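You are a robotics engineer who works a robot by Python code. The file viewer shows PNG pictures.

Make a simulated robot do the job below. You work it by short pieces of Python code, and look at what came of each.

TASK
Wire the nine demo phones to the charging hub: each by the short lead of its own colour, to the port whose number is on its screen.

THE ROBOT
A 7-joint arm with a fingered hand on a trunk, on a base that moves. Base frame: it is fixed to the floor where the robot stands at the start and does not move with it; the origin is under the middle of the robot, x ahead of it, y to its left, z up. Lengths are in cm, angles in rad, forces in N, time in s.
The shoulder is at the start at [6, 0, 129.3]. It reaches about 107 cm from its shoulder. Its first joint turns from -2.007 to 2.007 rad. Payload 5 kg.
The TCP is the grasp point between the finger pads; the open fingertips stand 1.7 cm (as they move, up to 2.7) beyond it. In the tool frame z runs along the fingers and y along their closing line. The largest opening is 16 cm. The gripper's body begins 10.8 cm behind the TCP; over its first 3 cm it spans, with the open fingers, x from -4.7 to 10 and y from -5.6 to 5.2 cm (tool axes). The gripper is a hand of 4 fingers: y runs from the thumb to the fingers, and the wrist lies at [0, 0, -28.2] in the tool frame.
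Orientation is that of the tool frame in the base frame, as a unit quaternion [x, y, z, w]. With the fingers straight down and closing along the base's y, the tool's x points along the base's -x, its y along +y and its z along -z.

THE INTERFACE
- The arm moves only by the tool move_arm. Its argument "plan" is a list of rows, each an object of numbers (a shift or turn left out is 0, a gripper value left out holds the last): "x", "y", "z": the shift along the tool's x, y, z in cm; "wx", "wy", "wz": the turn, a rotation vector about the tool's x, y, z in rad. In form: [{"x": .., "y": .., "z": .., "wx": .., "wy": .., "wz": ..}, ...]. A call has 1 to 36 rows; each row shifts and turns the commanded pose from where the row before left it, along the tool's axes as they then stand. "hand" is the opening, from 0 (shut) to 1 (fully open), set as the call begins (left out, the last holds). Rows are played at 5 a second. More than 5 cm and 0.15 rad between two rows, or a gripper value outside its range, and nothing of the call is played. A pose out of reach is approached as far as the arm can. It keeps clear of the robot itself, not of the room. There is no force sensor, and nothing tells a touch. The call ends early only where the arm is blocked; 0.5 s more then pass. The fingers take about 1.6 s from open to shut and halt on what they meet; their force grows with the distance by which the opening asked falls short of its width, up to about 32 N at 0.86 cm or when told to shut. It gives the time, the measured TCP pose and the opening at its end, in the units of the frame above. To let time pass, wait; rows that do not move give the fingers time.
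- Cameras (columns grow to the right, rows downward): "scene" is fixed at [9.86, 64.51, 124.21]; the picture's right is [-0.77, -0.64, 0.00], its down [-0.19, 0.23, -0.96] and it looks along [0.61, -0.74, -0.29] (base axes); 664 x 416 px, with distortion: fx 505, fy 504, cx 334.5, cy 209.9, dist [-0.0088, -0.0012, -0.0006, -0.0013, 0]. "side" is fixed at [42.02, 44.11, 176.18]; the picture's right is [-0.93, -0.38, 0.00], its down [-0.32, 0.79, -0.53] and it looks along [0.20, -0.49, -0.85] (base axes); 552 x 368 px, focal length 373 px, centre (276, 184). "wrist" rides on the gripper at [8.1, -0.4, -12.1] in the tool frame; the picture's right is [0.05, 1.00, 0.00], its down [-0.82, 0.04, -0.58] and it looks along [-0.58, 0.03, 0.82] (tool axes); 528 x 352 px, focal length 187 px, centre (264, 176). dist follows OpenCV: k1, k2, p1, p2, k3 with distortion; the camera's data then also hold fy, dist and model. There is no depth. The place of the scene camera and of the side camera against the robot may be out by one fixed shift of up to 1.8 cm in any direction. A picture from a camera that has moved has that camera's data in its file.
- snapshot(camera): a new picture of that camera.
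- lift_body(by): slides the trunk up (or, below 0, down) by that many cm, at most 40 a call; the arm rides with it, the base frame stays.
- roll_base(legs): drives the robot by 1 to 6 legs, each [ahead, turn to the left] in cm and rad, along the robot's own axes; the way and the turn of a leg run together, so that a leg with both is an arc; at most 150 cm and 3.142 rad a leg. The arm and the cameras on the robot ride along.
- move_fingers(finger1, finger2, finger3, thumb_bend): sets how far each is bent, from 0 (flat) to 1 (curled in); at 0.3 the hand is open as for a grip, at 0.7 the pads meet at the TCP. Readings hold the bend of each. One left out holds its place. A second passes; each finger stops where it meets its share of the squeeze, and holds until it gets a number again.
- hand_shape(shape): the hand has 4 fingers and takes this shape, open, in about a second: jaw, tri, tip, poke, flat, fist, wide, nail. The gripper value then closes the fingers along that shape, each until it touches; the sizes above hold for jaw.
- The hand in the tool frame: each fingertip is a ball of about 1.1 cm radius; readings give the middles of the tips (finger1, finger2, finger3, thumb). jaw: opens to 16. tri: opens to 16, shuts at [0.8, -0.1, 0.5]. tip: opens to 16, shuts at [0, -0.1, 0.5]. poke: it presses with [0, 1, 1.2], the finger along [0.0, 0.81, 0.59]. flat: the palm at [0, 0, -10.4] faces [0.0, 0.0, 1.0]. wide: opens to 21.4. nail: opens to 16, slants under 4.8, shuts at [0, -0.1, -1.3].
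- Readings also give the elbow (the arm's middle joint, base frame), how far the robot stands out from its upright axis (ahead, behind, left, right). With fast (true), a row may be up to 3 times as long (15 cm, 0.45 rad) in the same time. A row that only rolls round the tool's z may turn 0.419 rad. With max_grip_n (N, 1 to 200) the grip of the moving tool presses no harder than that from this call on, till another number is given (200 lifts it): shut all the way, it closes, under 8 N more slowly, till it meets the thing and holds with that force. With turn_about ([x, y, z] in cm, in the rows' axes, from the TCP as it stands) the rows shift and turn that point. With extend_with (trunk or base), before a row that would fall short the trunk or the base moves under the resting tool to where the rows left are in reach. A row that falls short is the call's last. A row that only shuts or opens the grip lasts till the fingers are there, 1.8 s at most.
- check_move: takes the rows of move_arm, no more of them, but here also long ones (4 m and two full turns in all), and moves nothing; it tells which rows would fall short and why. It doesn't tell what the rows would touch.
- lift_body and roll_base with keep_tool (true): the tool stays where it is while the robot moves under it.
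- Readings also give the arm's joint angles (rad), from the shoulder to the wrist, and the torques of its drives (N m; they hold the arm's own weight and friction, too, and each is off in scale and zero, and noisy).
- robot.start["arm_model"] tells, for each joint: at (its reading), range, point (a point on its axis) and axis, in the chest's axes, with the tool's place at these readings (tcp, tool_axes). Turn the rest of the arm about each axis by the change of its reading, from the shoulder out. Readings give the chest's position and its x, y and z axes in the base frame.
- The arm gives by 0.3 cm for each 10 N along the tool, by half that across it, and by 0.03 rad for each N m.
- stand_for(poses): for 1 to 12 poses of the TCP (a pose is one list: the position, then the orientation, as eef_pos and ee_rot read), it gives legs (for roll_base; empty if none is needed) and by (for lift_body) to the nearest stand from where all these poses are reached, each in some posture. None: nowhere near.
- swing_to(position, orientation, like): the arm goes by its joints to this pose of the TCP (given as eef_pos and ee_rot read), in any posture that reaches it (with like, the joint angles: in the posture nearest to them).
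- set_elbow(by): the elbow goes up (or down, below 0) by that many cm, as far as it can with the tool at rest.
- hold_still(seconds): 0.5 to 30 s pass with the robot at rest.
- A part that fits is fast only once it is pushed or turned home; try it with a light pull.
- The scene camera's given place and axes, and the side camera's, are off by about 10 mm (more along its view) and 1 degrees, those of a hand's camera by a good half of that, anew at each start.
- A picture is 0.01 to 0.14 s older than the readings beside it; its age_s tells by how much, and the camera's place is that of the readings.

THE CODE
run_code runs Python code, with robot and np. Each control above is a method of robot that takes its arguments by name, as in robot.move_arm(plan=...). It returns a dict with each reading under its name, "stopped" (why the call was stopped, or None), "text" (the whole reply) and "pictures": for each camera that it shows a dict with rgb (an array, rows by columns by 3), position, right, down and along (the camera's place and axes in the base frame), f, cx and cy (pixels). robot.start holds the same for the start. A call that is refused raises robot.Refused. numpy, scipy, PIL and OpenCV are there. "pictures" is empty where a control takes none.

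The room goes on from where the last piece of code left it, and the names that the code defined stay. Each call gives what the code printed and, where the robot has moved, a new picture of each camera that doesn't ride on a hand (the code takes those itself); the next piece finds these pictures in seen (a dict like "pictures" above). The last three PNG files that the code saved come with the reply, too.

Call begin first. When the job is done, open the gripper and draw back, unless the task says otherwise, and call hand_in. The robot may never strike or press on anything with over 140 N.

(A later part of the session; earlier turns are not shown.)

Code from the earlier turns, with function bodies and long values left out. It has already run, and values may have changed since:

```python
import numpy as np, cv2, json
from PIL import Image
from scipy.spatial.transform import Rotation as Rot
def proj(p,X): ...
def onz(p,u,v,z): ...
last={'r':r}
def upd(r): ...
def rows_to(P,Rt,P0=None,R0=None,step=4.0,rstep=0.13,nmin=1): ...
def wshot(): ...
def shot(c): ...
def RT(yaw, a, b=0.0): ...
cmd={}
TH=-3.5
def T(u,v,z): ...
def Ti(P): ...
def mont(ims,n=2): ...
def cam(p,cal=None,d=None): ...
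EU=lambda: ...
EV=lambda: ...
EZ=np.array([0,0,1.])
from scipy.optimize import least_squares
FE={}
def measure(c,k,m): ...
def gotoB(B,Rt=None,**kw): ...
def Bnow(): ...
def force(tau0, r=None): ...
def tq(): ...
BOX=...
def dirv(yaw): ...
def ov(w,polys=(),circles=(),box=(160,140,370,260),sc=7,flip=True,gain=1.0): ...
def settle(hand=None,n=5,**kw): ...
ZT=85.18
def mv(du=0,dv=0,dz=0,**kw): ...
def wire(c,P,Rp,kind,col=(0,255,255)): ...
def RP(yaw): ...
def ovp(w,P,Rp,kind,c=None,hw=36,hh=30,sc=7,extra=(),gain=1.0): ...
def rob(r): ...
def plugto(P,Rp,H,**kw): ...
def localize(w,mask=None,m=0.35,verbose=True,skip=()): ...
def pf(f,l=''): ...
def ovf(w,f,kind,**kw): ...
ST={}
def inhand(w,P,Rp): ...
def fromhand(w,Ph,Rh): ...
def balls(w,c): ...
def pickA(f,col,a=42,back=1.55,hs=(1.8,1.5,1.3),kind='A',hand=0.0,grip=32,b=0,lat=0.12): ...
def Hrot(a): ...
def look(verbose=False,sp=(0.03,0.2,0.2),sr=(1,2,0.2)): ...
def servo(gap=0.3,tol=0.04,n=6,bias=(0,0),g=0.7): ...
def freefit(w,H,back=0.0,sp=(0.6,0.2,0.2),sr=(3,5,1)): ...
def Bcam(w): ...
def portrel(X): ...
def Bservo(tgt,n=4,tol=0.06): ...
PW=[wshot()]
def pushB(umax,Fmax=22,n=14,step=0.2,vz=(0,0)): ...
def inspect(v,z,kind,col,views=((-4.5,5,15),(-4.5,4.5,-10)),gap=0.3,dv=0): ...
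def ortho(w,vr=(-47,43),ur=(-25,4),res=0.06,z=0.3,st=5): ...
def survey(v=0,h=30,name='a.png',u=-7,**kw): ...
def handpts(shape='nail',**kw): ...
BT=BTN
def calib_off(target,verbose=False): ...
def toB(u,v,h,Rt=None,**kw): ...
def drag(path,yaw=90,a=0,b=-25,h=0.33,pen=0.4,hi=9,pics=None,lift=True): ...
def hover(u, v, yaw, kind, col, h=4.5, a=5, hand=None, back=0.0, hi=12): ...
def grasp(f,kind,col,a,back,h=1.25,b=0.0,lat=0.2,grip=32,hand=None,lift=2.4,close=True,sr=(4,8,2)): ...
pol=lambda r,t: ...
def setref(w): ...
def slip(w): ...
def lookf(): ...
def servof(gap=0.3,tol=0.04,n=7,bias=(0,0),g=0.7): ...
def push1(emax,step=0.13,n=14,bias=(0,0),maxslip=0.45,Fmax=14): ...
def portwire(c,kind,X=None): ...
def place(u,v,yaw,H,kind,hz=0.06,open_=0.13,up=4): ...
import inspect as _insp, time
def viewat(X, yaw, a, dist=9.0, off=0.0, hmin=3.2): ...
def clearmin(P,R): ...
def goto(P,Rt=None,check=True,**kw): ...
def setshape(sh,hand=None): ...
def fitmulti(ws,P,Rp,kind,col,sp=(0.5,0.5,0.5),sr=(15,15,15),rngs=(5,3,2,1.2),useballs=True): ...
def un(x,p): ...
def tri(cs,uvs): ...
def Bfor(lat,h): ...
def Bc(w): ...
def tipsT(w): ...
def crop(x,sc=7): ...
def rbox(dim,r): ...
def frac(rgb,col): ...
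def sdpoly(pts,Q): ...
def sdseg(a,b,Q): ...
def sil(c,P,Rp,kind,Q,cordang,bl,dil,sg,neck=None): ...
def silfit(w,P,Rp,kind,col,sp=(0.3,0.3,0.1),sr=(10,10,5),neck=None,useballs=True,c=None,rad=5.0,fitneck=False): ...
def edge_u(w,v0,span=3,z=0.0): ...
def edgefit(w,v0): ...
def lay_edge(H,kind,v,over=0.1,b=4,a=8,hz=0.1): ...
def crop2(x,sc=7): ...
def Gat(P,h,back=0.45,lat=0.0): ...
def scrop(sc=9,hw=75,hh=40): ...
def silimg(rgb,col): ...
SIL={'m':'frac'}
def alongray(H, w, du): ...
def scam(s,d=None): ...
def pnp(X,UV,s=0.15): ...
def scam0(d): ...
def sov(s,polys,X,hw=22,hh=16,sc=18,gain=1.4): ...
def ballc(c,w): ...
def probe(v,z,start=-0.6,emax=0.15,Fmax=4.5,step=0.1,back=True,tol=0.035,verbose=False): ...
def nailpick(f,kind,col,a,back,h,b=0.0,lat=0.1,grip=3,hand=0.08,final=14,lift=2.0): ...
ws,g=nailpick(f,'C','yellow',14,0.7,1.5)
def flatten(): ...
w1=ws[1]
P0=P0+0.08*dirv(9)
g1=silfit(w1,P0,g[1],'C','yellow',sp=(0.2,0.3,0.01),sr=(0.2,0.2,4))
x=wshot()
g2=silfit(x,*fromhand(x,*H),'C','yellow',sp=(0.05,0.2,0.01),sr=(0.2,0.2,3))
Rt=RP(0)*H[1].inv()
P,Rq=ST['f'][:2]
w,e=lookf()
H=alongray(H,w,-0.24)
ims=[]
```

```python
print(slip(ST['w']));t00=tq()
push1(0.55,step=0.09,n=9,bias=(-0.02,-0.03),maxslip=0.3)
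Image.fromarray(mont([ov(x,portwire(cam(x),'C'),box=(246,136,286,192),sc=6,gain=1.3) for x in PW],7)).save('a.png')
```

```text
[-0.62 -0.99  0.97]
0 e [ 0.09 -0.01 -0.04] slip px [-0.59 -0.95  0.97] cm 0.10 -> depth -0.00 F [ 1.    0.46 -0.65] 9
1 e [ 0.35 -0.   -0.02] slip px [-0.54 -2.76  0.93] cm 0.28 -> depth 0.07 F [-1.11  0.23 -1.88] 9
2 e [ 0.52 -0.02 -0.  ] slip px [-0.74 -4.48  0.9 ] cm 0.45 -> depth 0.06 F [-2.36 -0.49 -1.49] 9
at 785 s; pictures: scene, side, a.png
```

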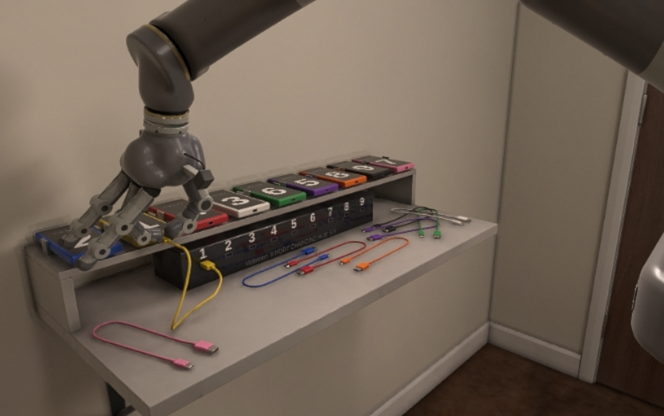

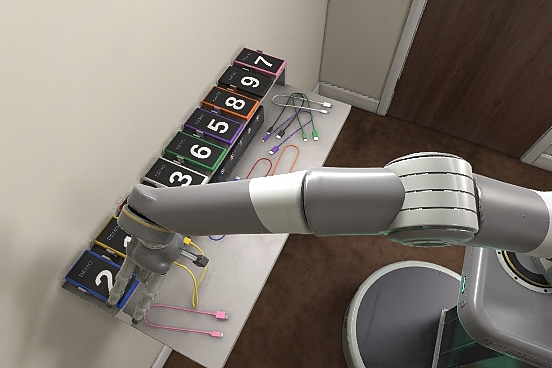

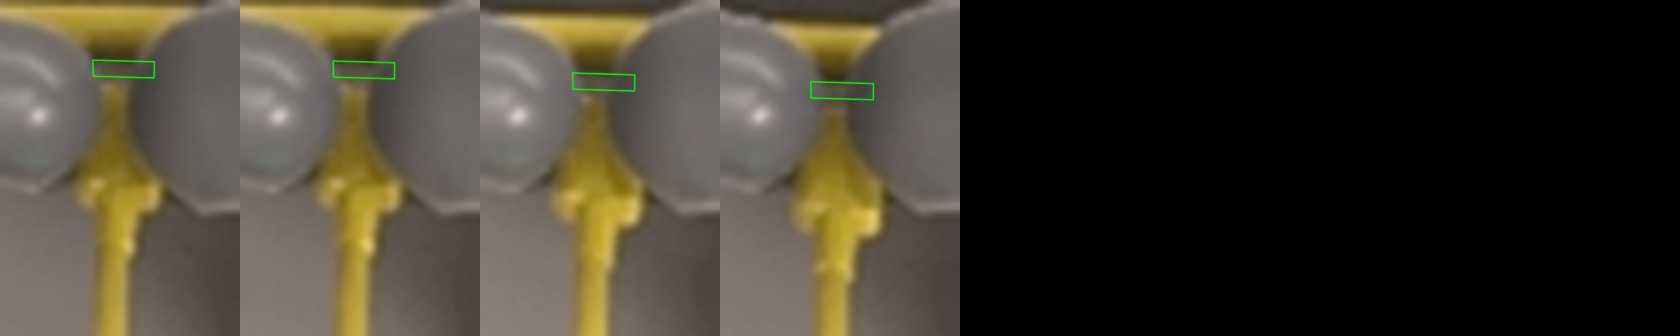

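```python
mv(-0.5,0,0,step=0.3,pad=1);w,e=lookf();s_=slip(w);print(e,s_)
P,Rq=fromhand(w,*H);H5=inhand(w,P-s_[1]/ST['pxcm']*EU()+0.03*EV(),Rq);ST['H']=H5;setref(w)
MAP=[]
def tap(v,z,start=-0.32,emax=0.15,Fmax=3.0,step=0.07,tol=0.03,quiet=False):
    for i in range(6):
        w,e=lookf();sl=slip(w)[1]/ST['pxcm'];d=np.array([start+sl,v,z])-e
        if (abs(d[0])<0.09 and np.abs(d[1:]).max()<tol): break
        k=1 if np.abs(d[1:]).max()>0.2 else 0.8
        mv(d[0] if abs(d[0])>0.06 else 0,k*d[1],k*d[2],step=1.0)
    t0=tq();log=[];tot=0;e0=e.copy();Fb=None
    for i in range(12):
        c=np.clip(0.6*(np.array([v,z])-e[1:]),-0.05,0.05)
        mv(step,*c);tot+=step;w,e=lookf();F=force(t0);s_=slip(w);sl=s_[1]/ST['pxcm'];log.append((e[0]-sl,e[1],e[2],F[0],sl))
        if len(log)>2 and ((F[0]>Fmax and log[-1][0]-log[-3][0]<1.2*step) or log[-1][0]-log[-3][0]<0.3*step and log[-1][0]>-0.2): break
        if F[0]>Fmax+2.5 or e[0]-sl>emax: break
    log=np.array(log);MAP.append(log);ST['wc']=w
    if not quiet: print('tap %.2f %.2f -> depth %.2f at v %.2f z %.2f F %.1f slip %.2f'%(v,z,*log[-1]),log[:,0].round(2).tolist())
    return log
t=time.time();ims=[]
for v,z in((1.5,0),(0,-0.1),(0,-0.17),(0,0.03),(0,0.13),(-0.1,-0.03),(0.1,-0.03)):
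    log=tap(v,z);ims.append(ov(ST['wc'],portwire(cam(ST['wc']),'C'),box=(246,136,286,192),sc=6,gain=1.3))
    if log[-1,0]>0.1: break
    mv(-0.4,0,0)
print(time.time()-t);Image.fromarray(mont(ims,7)).save('a.png')
```

```text
[ 0.04 -0.13 -0.06] [-0.64 -4.91  0.9 ]
tap 1.50 0.00 -> depth -0.01 at v 1.46 z -0.06 F 4.6 slip 0.00 [-0.27, -0.21, -0.19, -0.13, -0.07, -0.04, -0.04, -0.01]
tap 0.00 -0.10 -> depth 0.04 at v 0.02 z -0.07 F 6.3 slip 0.02 [-0.34, -0.21, -0.14, -0.11, -0.04, -0.01, -0.0, 0.04]
tap 0.00 -0.17 -> depth -0.05 at v -0.04 z -0.15 F 4.8 slip 0.04 [-0.27, -0.27, -0.2, -0.18, -0.06, -0.05, -0.05]
tap 0.00 0.03 -> depth 0.09 at v 0.03 z 0.07 F 6.0 slip 0.01 [-0.35, -0.33, -0.2, -0.08, -0.08, -0.05, -0.01, 0.05, 0.09]
tap 0.00 0.13 -> depth 0.10 at v 0.03 z 0.12 F 6.3 slip 0.02 [-0.28, -0.13, -0.12, -0.1, -0.02, -0.03, 0.02, 0.06, 0.1, 0.1]
110.19686508178711
at 818 s; pictures: scene, side, a.png
```

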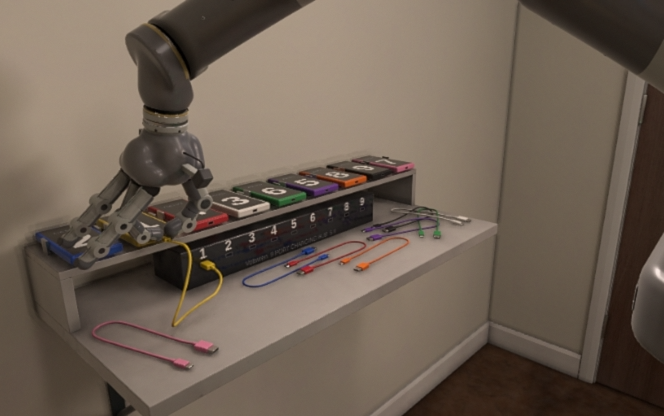

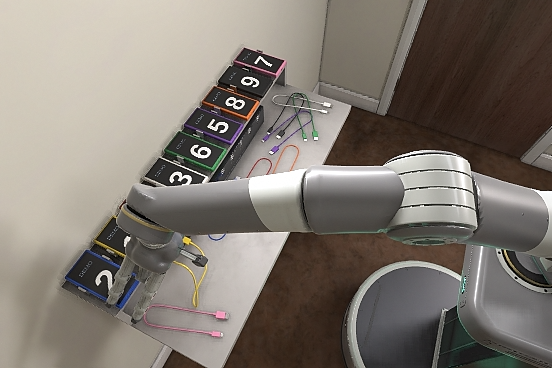

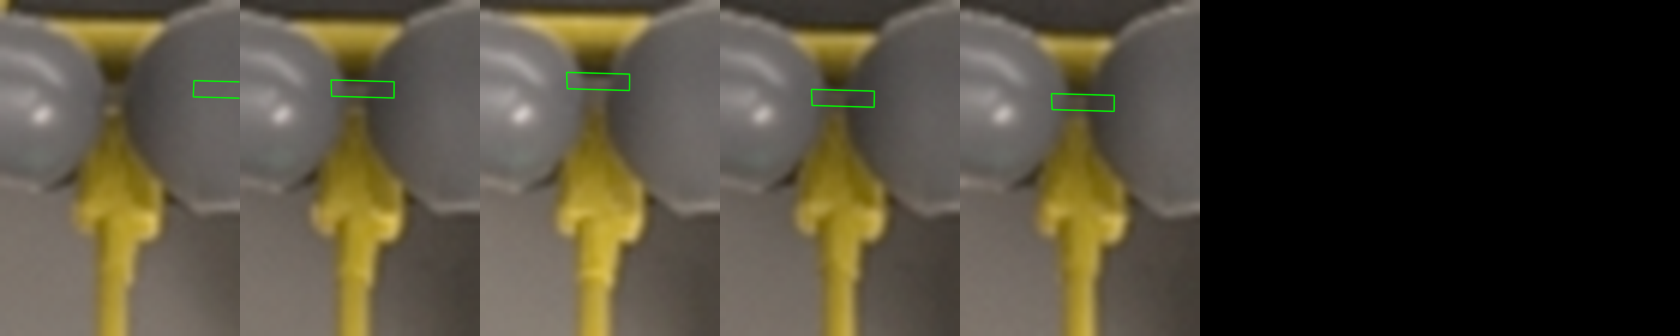

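```python
for L in MAP: print(L.round(2).tolist())
t0=tq();out=[]
for dv,dz in((0.08,0),(-0.16,0),(0.08,0.07),(0,-0.14),(0,0.07)):
    mv(0.02,dv,dz);w,e=lookf();s_=slip(w);print('e',e,'slip',s_,'depth %.2f'%(e[0]-s_[1]/ST['pxcm']),force(t0));out.append(w)
Image.fromarray(mont([ov(x,portwire(cam(x),'C'),box=(246,136,286,192),sc=8,gain=1.5) for x in out],5)).save('a.png')
```

```text
[[-0.27, 1.53, -0.03, -1.82, 0.0], [-0.21, 1.62, -0.08, 0.31, -0.0], [-0.19, 1.62, 0.02, -0.51, -0.0], [-0.13, 1.54, 0.05, -0.18, 0.0], [-0.07, 1.48, 0.05, 1.07, 0.0], [-0.04, 1.49, 0.02, 1.08, 0.0], [-0.04, 1.49, 0.03, 1.22, 0.0], [-0.01, 1.46, -0.06, 4.65, 0.0]]
[[-0.34, 0.09, -0.07, 0.14, 0.0], [-0.21, 0.03, -0.08, -0.81, 0.01], [-0.14, -0.02, -0.07, -1.57, 0.01], [-0.11, -0.04, -0.06, -2.28, 0.02], [-0.04, 0.02, -0.06, 1.38, 0.02], [-0.01, 0.02, -0.06, 0.62, 0.02], [-0.0, 0.02, -0.06, 1.89, 0.02], [0.04, 0.02, -0.07, 6.31, 0.02]]
[[-0.27, 0.04, -0.07, 1.59, 0.03], [-0.27, 0.04, -0.09, 0.07, 0.03], [-0.2, -0.01, -0.2, 1.85, 0.02], [-0.18, -0.01, -0.23, -0.12, 0.03], [-0.06, -0.04, -0.15, 0.29, 0.04], [-0.05, -0.04, -0.14, 2.83, 0.04], [-0.05, -0.04, -0.15, 4.84, 0.04]]
[[-0.35, 0.02, 0.01, -0.69, 0.04], [-0.33, 0.04, 0.03, -0.74, 0.04], [-0.2, 0.03, 0.05, 0.19, 0.04], [-0.08, -0.01, -0.01, 1.89, 0.02], [-0.08, -0.0, -0.0, 1.21, 0.02], [-0.05, 0.03, -0.01, 1.23, 0.02], [-0.01, 0.06, 0.03, 2.51, 0.02], [0.05, 0.05, 0.05, 4.34, 0.01], [0.09, 0.03, 0.07, 5.98, 0.01]]
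[[-0.28, -0.03, 0.17, -2.13, -0.02], [-0.13, -0.01, 0.24, -0.6, -0.02], [-0.12, -0.0, 0.08, -2.35, -0.02], [-0.1, -0.04, 0.14, -0.21, -0.01], [-0.02, -0.02, 0.1, -2.52, -0.01], [-0.03, -0.03, 0.11, 0.15, 0.06], [0.02, -0.0, 0.14, 0.26, 0.02], [0.06, 0.01, 0.13, 1.43, 0.02], [0.1, 0.02, 0.12, 5.12, 0.02], [0.1, 0.03, 0.12, 6.31, 0.02]]
e [0.17 0.06 0.14] slip [-0.78 -0.41  0.98] depth 0.13 [-1.64  1.43  0.24]
e [0.22 0.08 0.15] slip [-0.66 -0.66  0.98] depth 0.15 [-1.19 -2.05  0.67]
e [0.23 0.09 0.17] slip [-0.68 -0.63  0.98] depth 0.17 [-0.98 -0.13  1.96]
e [0.23 0.09 0.2 ] slip [-0.69 -0.56  0.97] depth 0.18 [0.17 0.25 0.04]
e [0.23 0.09 0.2 ] slip [-0.72 -0.54  0.97] depth 0.18 [-1.09 -0.49  1.94]
at 821 s; pictures: scene, side, a.png
```

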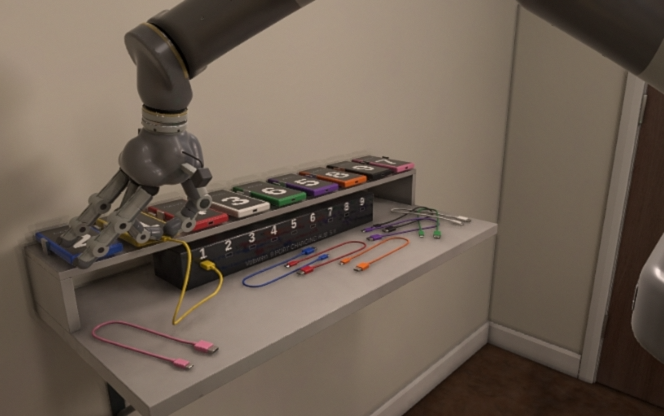

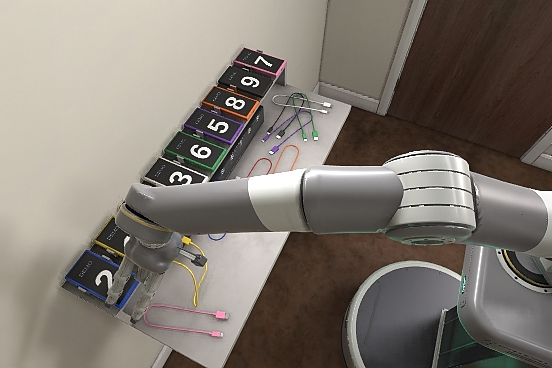

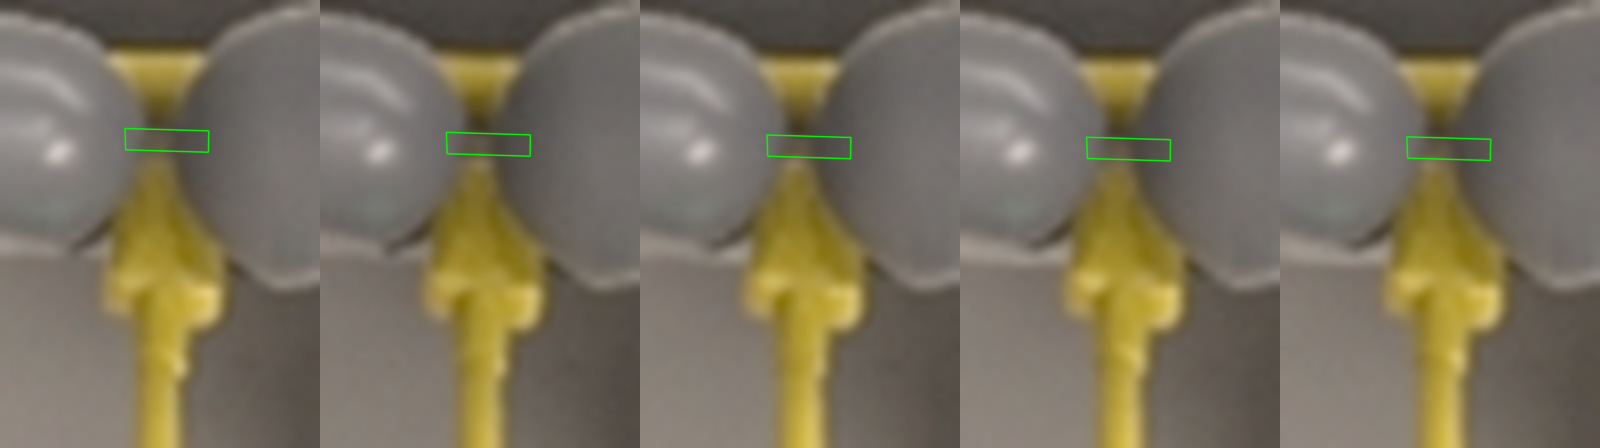

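```python
def both(w,d,l=''):
    P=ST['port']+(d-1.56)*EU();Rq=RP(0);c=cam(w);s=shot('scene')
    return np.hstack([ovp(w,P,Rq,'C',hw=18,hh=24,sc=10,gain=1.5),sov(s,lambda c:wire(c,P,Rq,'C')+ballc(c,w),P,hh=12,hw=16,sc=20)])
ims=[both(w,0.15)]
for dv,dz in((-0.12,-0.05),(0.1,-0.08),(-0.12,0.06),(0.1,0.0)):
    mv(0.05,dv,dz);w,e=lookf();s_=slip(w);print('e',e,'slip',s_,'depth %.2f'%(e[0]-s_[1]/ST['pxcm']),force(t0))
ims.append(both(w,0.15))
Image.fromarray(np.vstack(ims)).save('a.png')
```

```text
e [0.23 0.09 0.2 ] slip [-0.67 -0.56  0.97] depth 0.17 [ 1.8  -0.43 -1.17]
e [0.24 0.09 0.18] slip [-0.67 -0.56  0.97] depth 0.19 [ 2.33  2.1  -0.89]
e [0.45 0.09 0.23] slip [-0.56 -2.26  0.96] depth 0.23 [-2.07 -1.16 -1.46]
e [0.51 0.08 0.18] slip [-0.77 -3.28  0.98] depth 0.20 [-2.96 -1.31 -0.26]
at 823 s; pictures: scene, side, a.png
```

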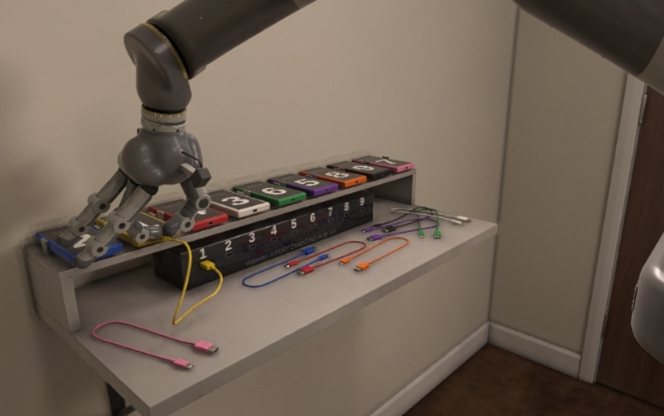

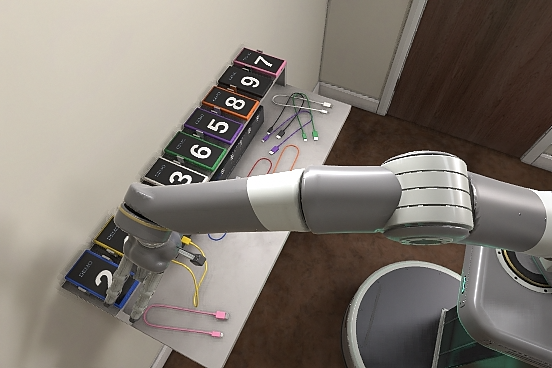

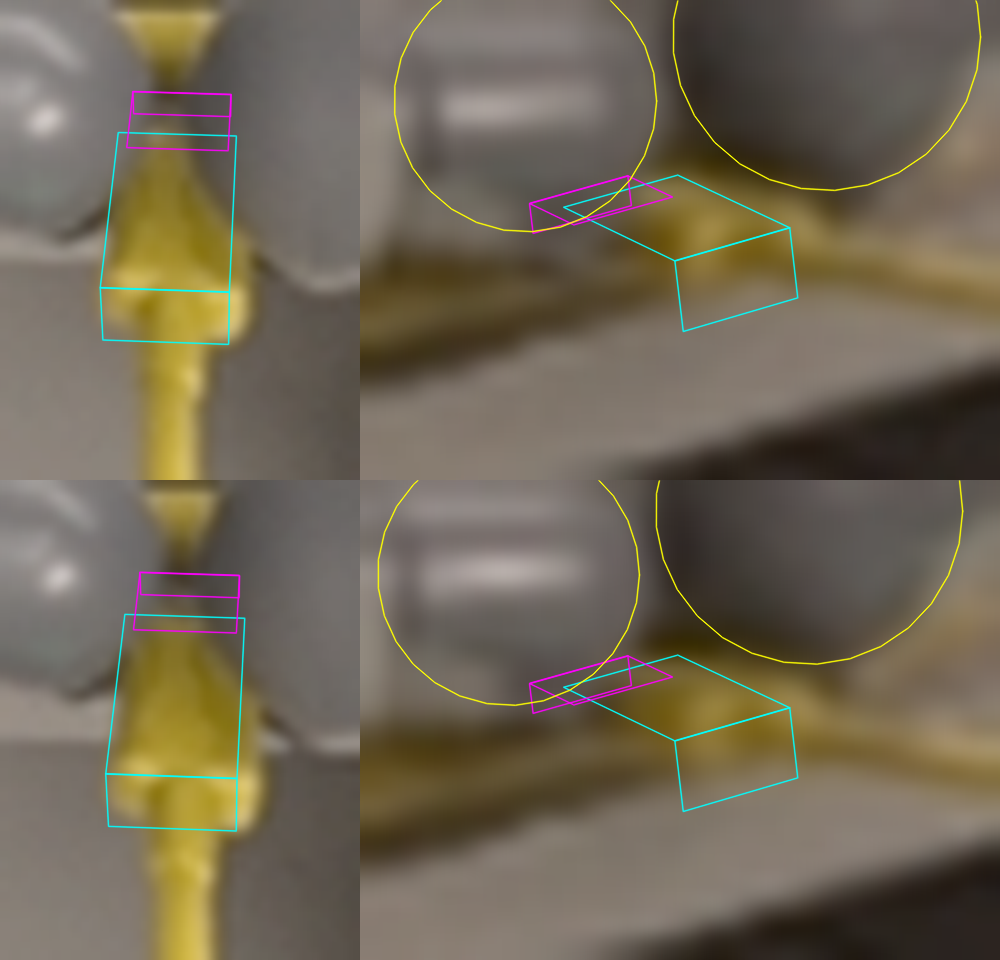

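```python
mv(-1.5,0,0,step=0.5,pad=1);w,e=lookf()
P,Rq=fromhand(w,*H5);H=inhand(w,P-0.35*EU(),Rq)
toB(-8,21,11,step=2);toB(-14,12,6,RT(TH-35,10,0),step=2,rstep=0.1);toB(-21,2,4,RT(TH-100,10,0),step=1.5,rstep=0.1);toB(-23.0,-3.0,2.5,RT(TH-135,10,0),step=1.2,rstep=0.1,pad=1);calib_off(None)
toB(-23.0,-3.0,1.6,pad=1);w0=wshot();s0=shot('side')
settle(0.13,max_grip_n=32);w1=wshot();mv(dz=4,step=1,pad=1);w2=wshot()
Image.fromarray(mont([ov(x,box=(204,130,324,290),sc=4) for x in(w0,w1,w2)],3)).save('a.png')
```

```text
at 836 s; pictures: scene, side, a.png
```

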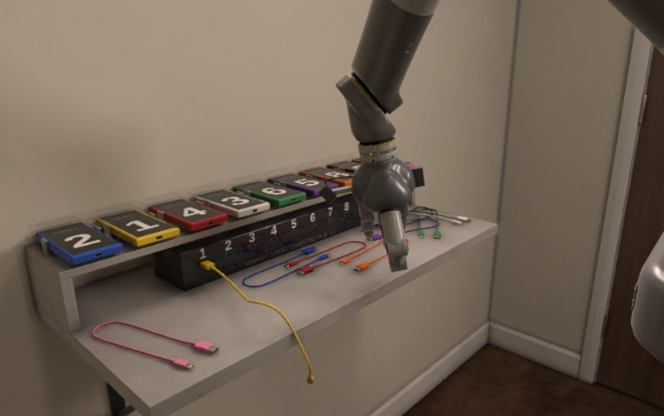

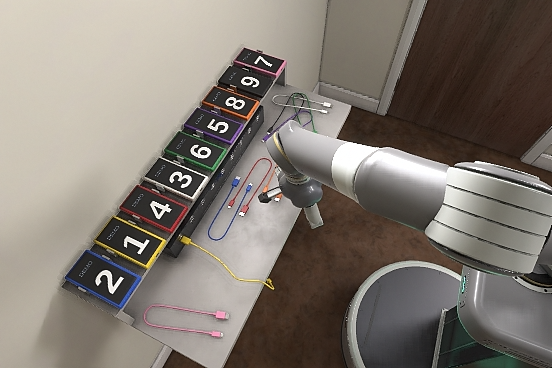

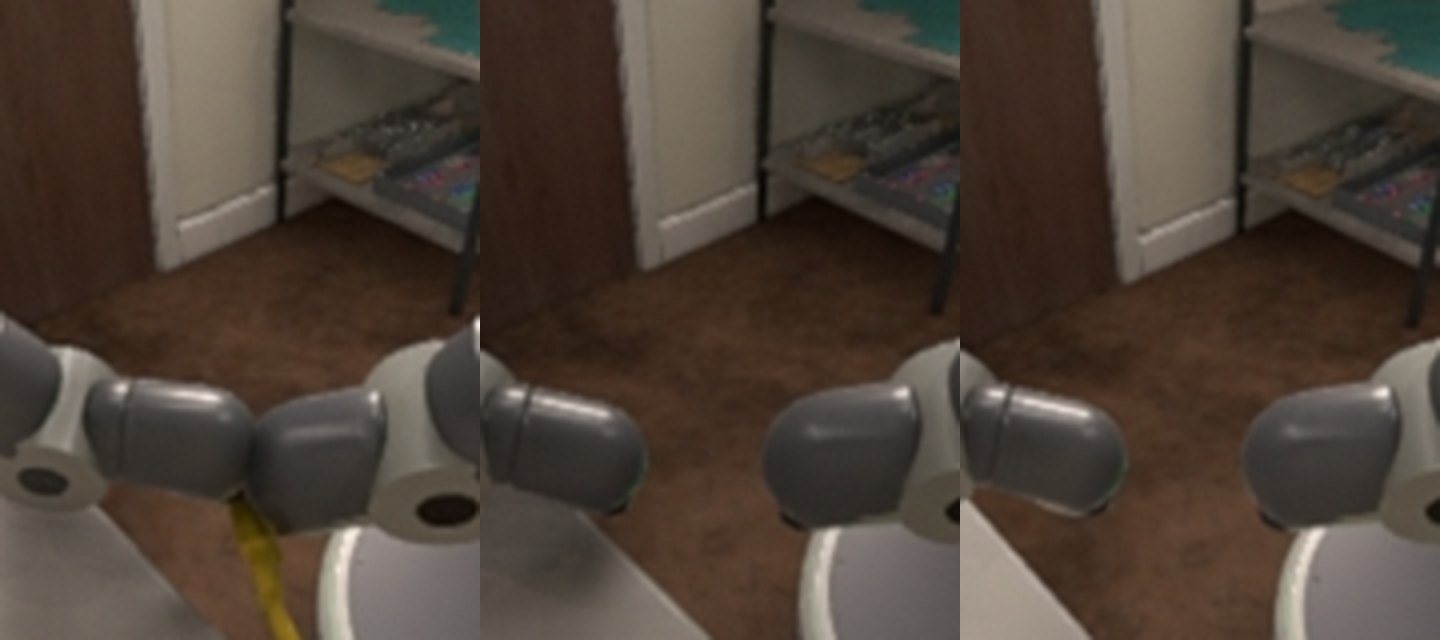

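```python
toB(-25,2,12,RT(TH-60,10,0));robot.hold_still(seconds=3)
s=shot('scene');s2=shot('side');c=scam(s)
A=ov(c,box=(290,345,330,400),sc=12,flip=False,gain=1.4);B=ov(s2,box=(245,255,300,310),sc=12,flip=False)
Image.fromarray(np.hstack([A,B])).save('a.png')
# side camera: fit on the phone digits
im=np.array(Image.fromarray(s2['rgb'][30:330,40:330]).resize((1160,1200),Image.LANCZOS))
for k,f in FE.items():
    if k[0]=='D' or k[0]=='P': cv2.circle(im,tuple(np.int32((proj(s2,f['X'])-[40,30])*4)),3,(0,255,0),-1)
Image.fromarray(im).save('b.png')
```

```text
at 841 s; pictures: scene, side, a.png, b.png
```

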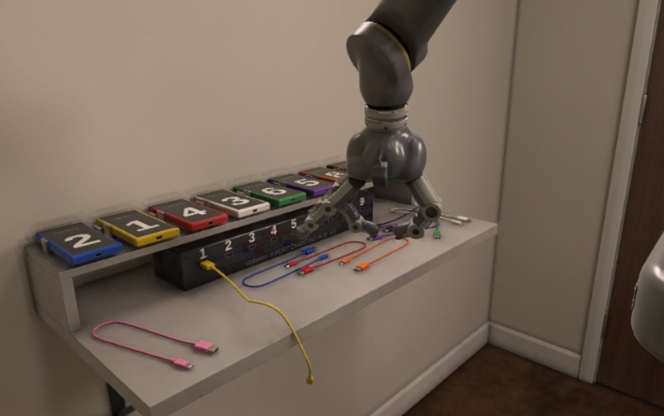

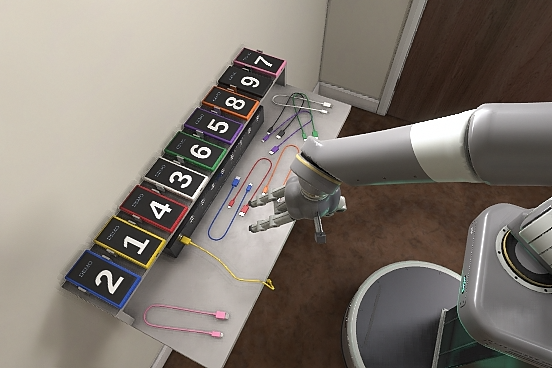

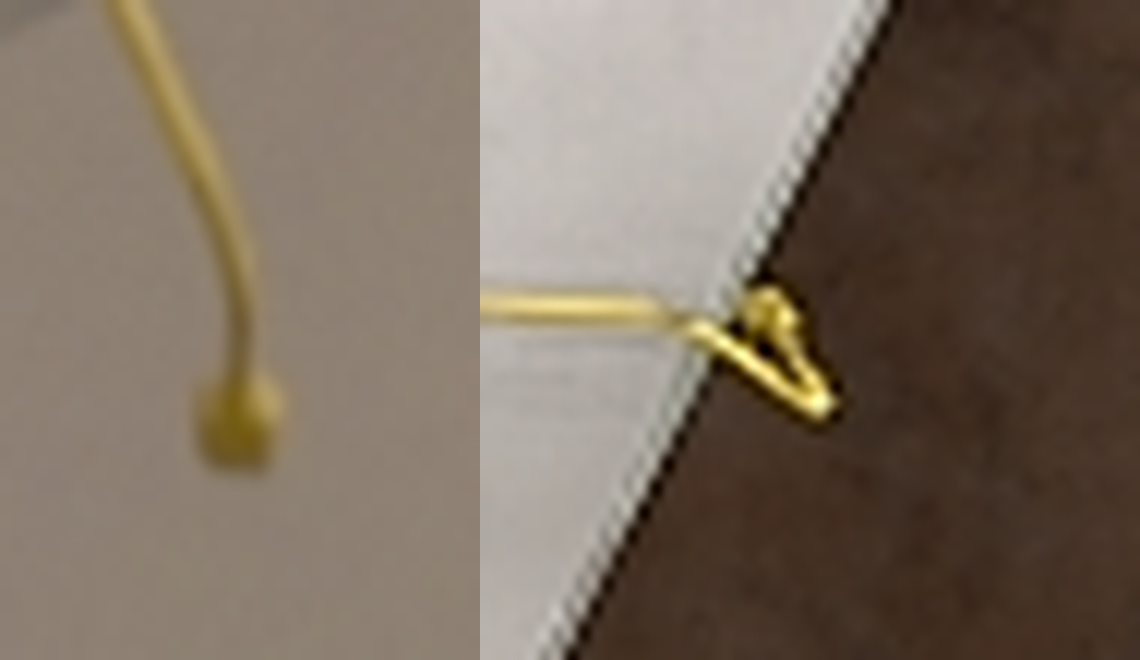

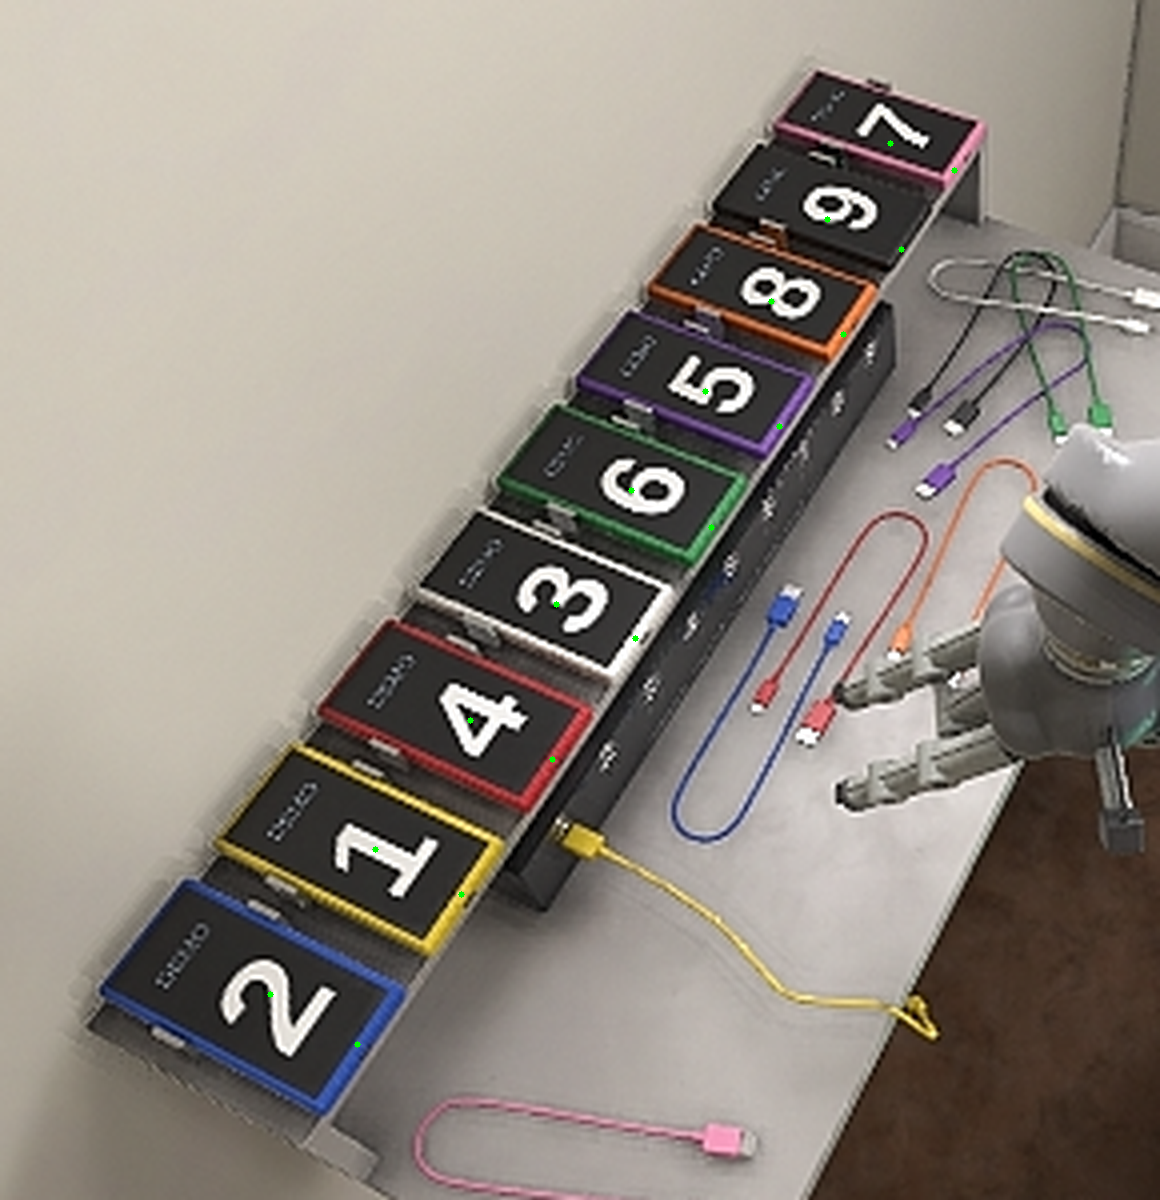

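```python
SD={'d':np.zeros(6)}
def dcam(s,d=None):
    d=SD['d'] if d is None else d
    M=np.stack([s['right'],s['down'],s['along']],1);U,_,Vt=np.linalg.svd(M);M=Rot.from_rotvec(d[3:]).as_matrix()@U@Vt
    return dict(position=np.array(s['position'])+d[:3],right=M[:,0],down=M[:,1],along=M[:,2],f=s['f'],cx=s['cx'],cy=s['cy'],rgb=s['rgb'])
for m in(1.8,0.5):
    c2=dcam(s2);ob={}
    for k in FE:
        if k[0]=='D':
            o=measure(c2,k,m)
            if o and o[1]>0.6: ob[k]=o[0]
    X=[FE[k]['X'] for k in ob];UV=list(ob.values())
    if m<1:
        # plugs on the table, placed by the wrist camera earlier
        pass
    X=np.array(X);UV=np.array(UV);sg=np.array([1,1,1,.02,.02,.02])
    so=least_squares(lambda y:np.concatenate([rob((proj(dcam(s2,y*sg),X)-UV).ravel()/(0.2 if m<1 else 2)),y]),SD['d']/sg);SD['d']=so.x*sg
    print(len(ob),np.sqrt(((proj(dcam(s2),X)-UV)**2).mean()),SD)
c2=dcam(s2)
Xp,e=tri([c,c2],[np.array([290+238/12,345+420/12]),np.array([245+(770-480)/12,255+310/12])]);print(Ti(Xp)-[0,0,ZT],e)
print(Ti(onz(c2,245+(720-480)/12,255+335/12,ZT+0.17)) if True else '')
BOX['trunk']=(-200,-52,-30,30,0,130)
toB(-32,12,6,RT(TH,25));toB(-29,Ti(Xp)[1],-3,RT(TH,25),pad=2);w=wshot();print(last['r']['joint angles'],localize(w))
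Image.fromarray(w['rgb'][::-1,::-1]).resize((1056,704),Image.LANCZOS).save('a.png')
```

```text
8 0.5204289826875667 {'d': array([ 0.51, -0.67, -0.77,  0.01, -0.  , -0.  ])}
8 0.051714121718791126 {'d': array([ 0.81, -1.15, -1.32,  0.01, -0.  , -0.  ])}
[-20.58  14.7  -10.72] [array([-0.02,  0.  ]), array([ 0.01, -0.01])]
[-21.57  18.43  85.35]
loc ['H2', 'HP2', 'H3', 'HP3', 'Porange', 'H8'] rms 0.08 d [-0.03  0.03  0.01] [-0.14  0.01  0.  ]
[-0.984, 0.688, -0.49, 2.375, -0.042, -0.237, -0.702] 6
at 845 s; pictures: scene, side, a.png
```

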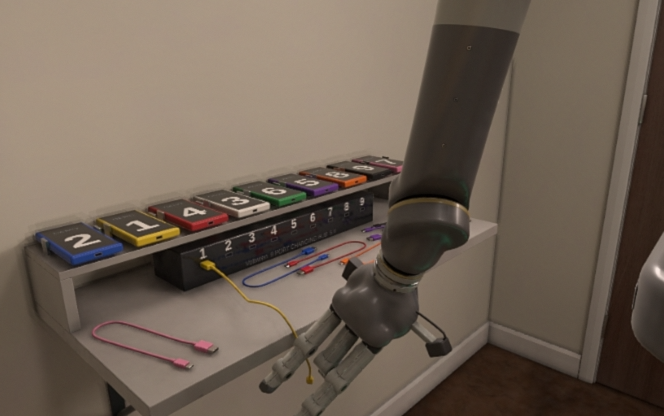

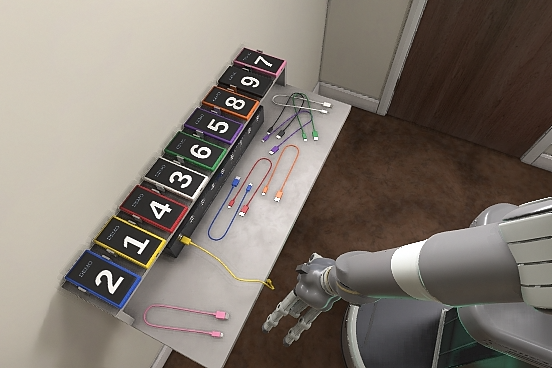

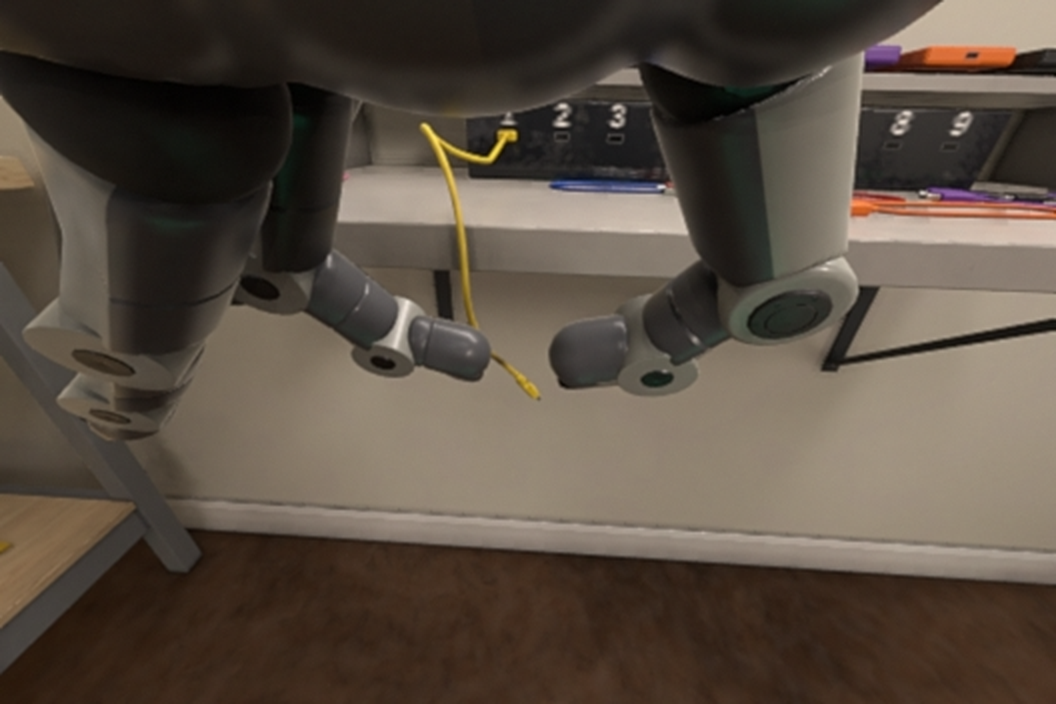

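```python
toB(-33,14,-2,RT(TH,25));setshape('tip',0.3)
VW=[]
for (yw,a,d) in((0,40,4.5),(-30,40,4.5),(25,45,4.5)):
    R=RT(TH+yw,a);B=Xp-d*R.apply([0,0,1])-1.0*R.apply([1,0,0])-1.5*dirv(yw)
    gotoB(B,R,step=2.5,pad=2);x=wshot();k=localize(x,verbose=False);VW.append(x);print(k,last['r']['joint angles'],Ti(Bnow())-[0,0,ZT])
ims=[]
for x in VW:
    u,v=np.int32(proj(cam(x),Xp));ims.append(ov(x,box=(u-30,v-30,u+30,v+30),sc=8,gain=1.2))
Image.fromarray(mont(ims,3)).save('a.png')
```

```text
8 [-1.176, 0.927, -0.611, 2.379, 0.319, -0.6, -0.627] [-24.16  14.82  -6.01]
Traceback (most recent call last):
  File "code123", line 5, in <module>
    gotoB(B,R,step=2.5,pad=2);x=wshot();k=localize(x,verbose=False);VW.append(x);print(k,last['r']['joint angles'],Ti(Bnow())-[0,0,ZT])
    ~~~~~^^^^^^^^^^^^^^^^^^^^
  File "code15", line 8, in gotoB
    return goto(np.array(B)-Rt.apply(BT),Rt,**kw)
  File "code81", line 21, in goto
    if d<min(-0.15,d0-0.02): raise RuntimeError('would touch %s %.2f at t=%.2f'%(k,d,t))
                             ^^^^^^^^^^^^^^^^^^^^^^^^^^^^^^^^^^^^^^^^^^^^^^^^^^^^^^^^^^^
RuntimeError: would touch f3/table -0.41 at t=0.25
at 854 s; pictures: scene, side
```

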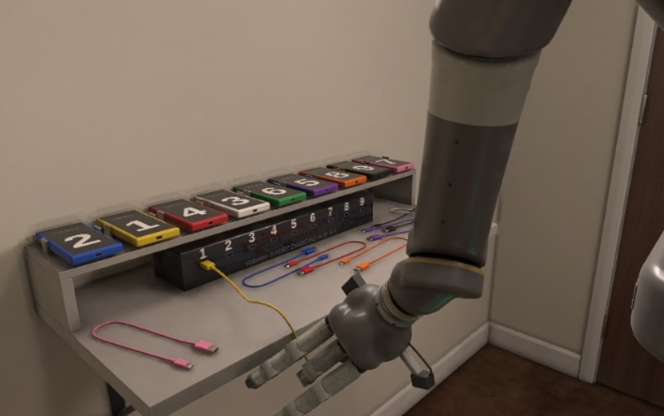

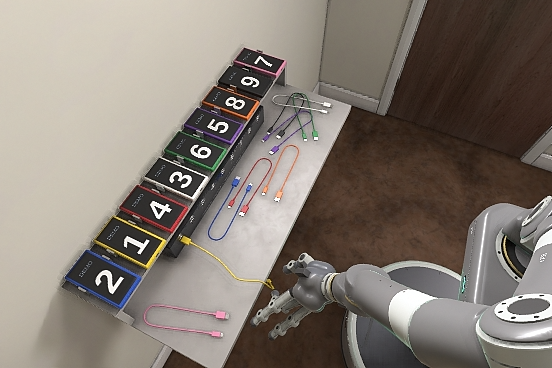

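```python
for (yw,a,B) in((25,55,(-26.5,11.5,-9.0)),(-20,60,(-28,18,-10))):
    R=RT(TH+yw,a)
    toB(-29,13,-6.5,step=2.5);toB(*B,R,step=2.5,pad=2);x=wshot();k=localize(x,verbose=False);VW.append(x);print(k,last['r']['joint angles'],Ti(Bnow())-[0,0,ZT])
ims=[]
for x in VW:
    u,v=np.int32(proj(cam(x),Xp));ims.append(ov(x,box=(u-30,v-30,u+30,v+30),sc=8,gain=1.2))
Image.fromarray(mont(ims,3)).save('a.png')
```

```text
Traceback (most recent call last):
  File "code124", line 3, in <module>
    toB(-29,13,-6.5,step=2.5);toB(*B,R,step=2.5,pad=2);x=wshot();k=localize(x,verbose=False);VW.append(x);print(k,last['r']['joint angles'],Ti(Bnow())-[0,0,ZT])
    ~~~^^^^^^^^^^^^^^^^^^^^^^
  File "code61", line 15, in toB
    def toB(u,v,h,Rt=None,**kw): return gotoB(T(u,v,ZT+h)-OFF['v'],Rt,**kw)
                                        ~~~~~^^^^^^^^^^^^^^^^^^^^^^^^^^^^^^
  File "code15", line 8, in gotoB
    return goto(np.array(B)-Rt.apply(BT),Rt,**kw)
  File "code81", line 21, in goto
    if d<min(-0.15,d0-0.02): raise RuntimeError('would touch %s %.2f at t=%.2f'%(k,d,t))
                             ^^^^^^^^^^^^^^^^^^^^^^^^^^^^^^^^^^^^^^^^^^^^^^^^^^^^^^^^^^^
RuntimeError: would touch wrist/trunk -1.82 at t=1.00
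at 854 s; pictures: none, as the robot has not moved
```

```python
BOX['trunk']=(-200,-59,-25,25,0,130)
for (yw,a,B) in((25,50,(-26.5,11.5,-8.5)),(-15,50,(-27,17,-9))):
    R=RT(TH+yw,a)
    toB(-28,13,-7,step=2.5);toB(*B,R,step=2.5,pad=2);x=wshot();k=localize(x,verbose=False);VW.append(x);print(k,last['r']['joint angles'],Ti(Bnow())-[0,0,ZT])
ims=[]
for x in VW:
    u,v=np.int32(proj(cam(x),Xp));ims.append(ov(x,box=(u-30,v-30,u+30,v+30),sc=8,gain=1.2))
Image.fromarray(mont(ims,3)).save('a.png')
```

```text
0 [-0.951, 1.194, -0.576, 2.503, 0.354, -1.553, -0.469] [-26.4   11.6   -8.53]
0 [-1.428, 1.124, -0.56, 2.253, 1.164, -0.511, -0.934] [-26.86  16.98  -9.04]
at 859 s; pictures: scene, side, a.png
```

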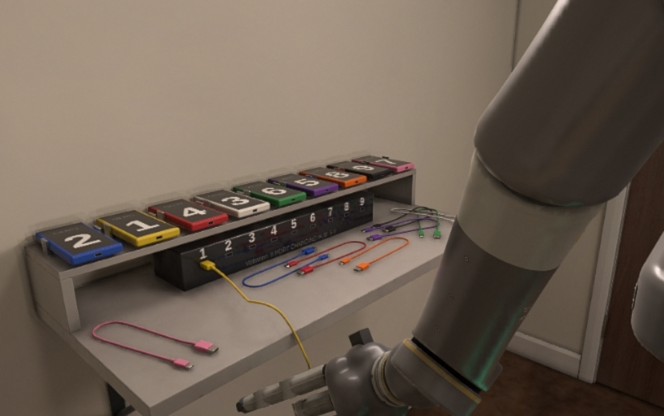

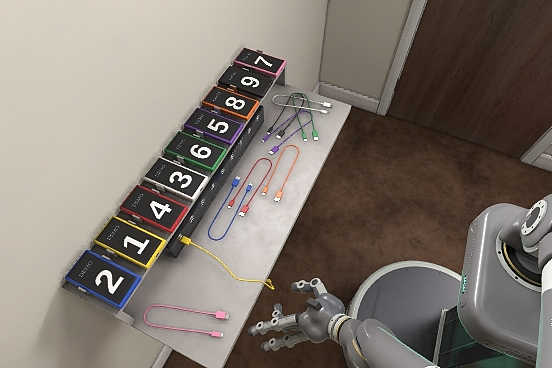

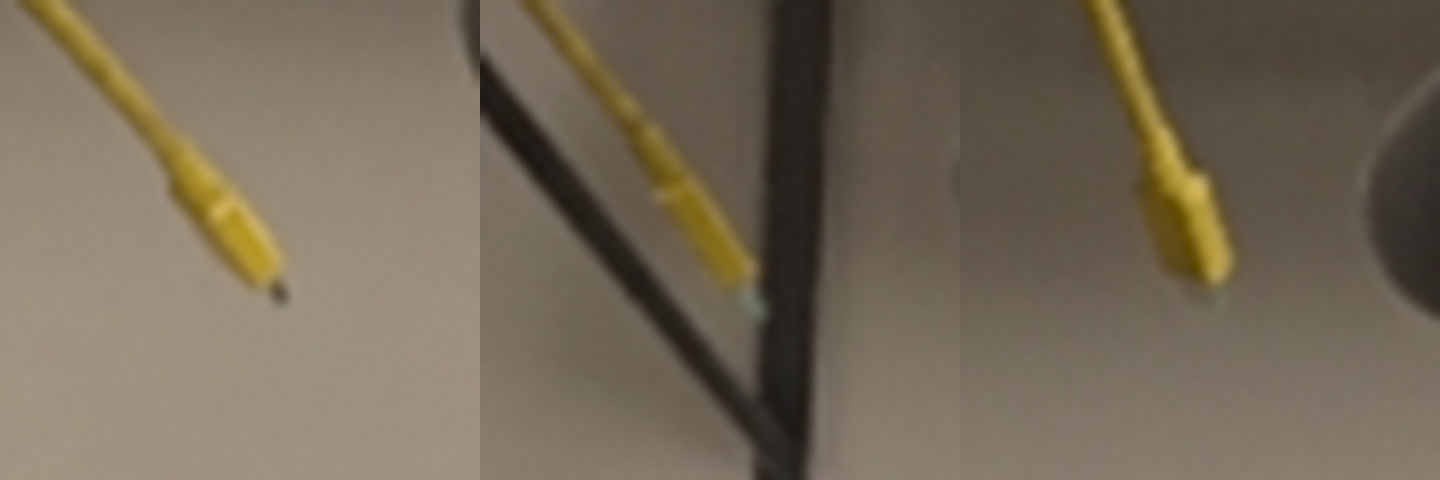

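```python
def un2(x,p,X,h=30,sc=8):
    u,v=np.int32(proj(cam(x),X));return np.array([u+h-p[0]/sc,v+h-p[1]/sc])
cs=[cam(x) for x in VW]
J,e=tri(cs,[un2(x,p,Xp) for x,p in zip(VW,((172,148),(163,125),(193,138)))]);print(Ti(J)-[0,0,ZT],e)
N,e=tri(cs,[un2(x,p,Xp) for x,p in zip(VW,((278,292),(275,305),(243,292)))]);print(Ti(N)-[0,0,ZT],e,np.linalg.norm(N-J))
ax=(N-J)/np.linalg.norm(N-J);print('axis',ax@EU(),ax@EV(),ax[2])
best=[]
for ro in range(0,180,20):
    y0=np.cross(EZ,ax);y0/=np.linalg.norm(y0);R0=Rot.from_matrix(np.stack([ax,y0,np.cross(ax,y0)],1))*Rot.from_euler('x',ro,degrees=True)
    fs=fitmulti(VW,J+1.66*ax,R0,'C','yellow',sp=(0.3,0.3,0.3),sr=(12,6,6),rngs=(3,2,1.2),useballs=False);best.append((fs[0][2]['rms'],ro,fs))
best.sort(key=lambda t:t[0]);print([b[:2] for b in best]);fs=best[0][2];pf(fs[0])
M=fs[0][1].as_matrix();print(np.array([EU(),EV(),EZ])@M)
Image.fromarray(mont([ovf(x,f,'C',hw=24,hh=24,sc=10) for x,f in zip(VW,fs)],3)).save('a.png')
```

```text
[-21.29  15.55  -9.13] [array([0.08, 0.47]), array([ 0.17, -0.52]), array([-0.19,  0.14])]
[-19.97  14.27 -11.76] [array([1.16, 0.92]), array([-0.12,  0.11]), array([-1.05, -0.84])] 3.2106266545881987
axis 0.4108560577533926 -0.39820018709980953 -0.8201426161351579
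[(0.5, 140), (0.52, 0), (0.53, 160), (0.54, 40), (0.55, 20), (0.58, 120), (0.59, 60), (0.64, 100), (0.66, 80)]
 [-20.46  14.89  74.51] [ -44.94  -53.94 -179.88] rms 0.5 n 24 dx [ 0.21 -0.09 -0.06 40.8   0.95  0.87]
[[ 0.42 -0.71 -0.57]
 [-0.42 -0.71  0.57]
 [-0.81 -0.   -0.59]]
at 859 s; pictures: a.png
```

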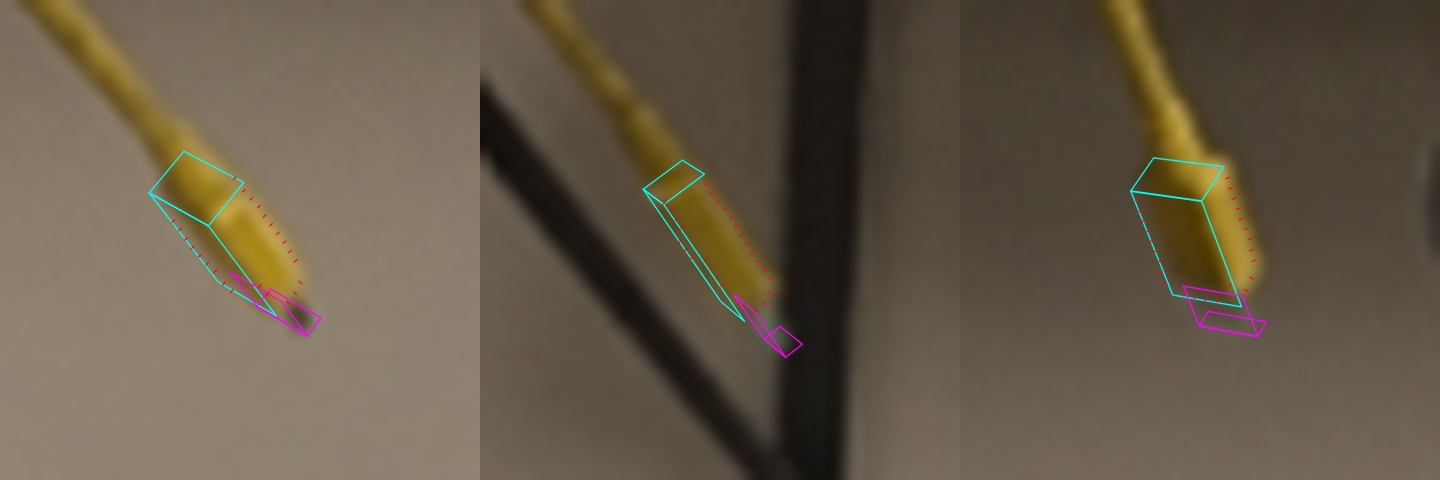

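```python
Pd,Rd=fs[0][0],fs[0][1]      # roll 180: its z points to the hand's side
arel=40;Rg=Rd*RT(0,arel);Bg=Pd-0.35*Rd.apply([1,0,0])
print(np.array([EU(),EV(),EZ])@Rg.as_matrix(),clearmin(Bg-Rg.apply(BT),Rg))
def chk(wps):
    rows=[];P0,R0=cmd['P'],cmd['R']
    for B,R in wps:
        P=B-R.apply(BT);rows+=rows_to(P,R,P0,R0,step=15,rstep=0.5);P0,R0=P,R
    r=robot.check_move(plan=rows);print(len(rows),r['text'][:500])
zg=Rg.apply([0,0,1])
wps=[(T(-33,17,ZT-3),RT(TH-10,30)),(T(-34,20,ZT+10),RT(TH-20,10)),(T(-34,20,ZT+10),RT(TH-120,0)),(T(-34,22,ZT+8),RT(TH-225,-20)),(T(-33,26,ZT-2),RT(TH-225,-60)),(Bg-10*zg,Rg),(Bg,Rg)]
chk(wps)
```

```text
[[ 0.05 -0.71  0.71]
 [-0.05 -0.71 -0.71]
 [ 1.   -0.   -0.07]] (np.float64(4.798355919724232), 'cam/table')
14 every row is in reach
fingertips at the last pose, as now bent (base frame): [[46.0, 9.6, 78.2], [54.1, 14.1, 75.1], [46.2, 9.8, 72.2], [59.4, 19.0, 75.2]]
at 859 s; pictures: scene, side
```

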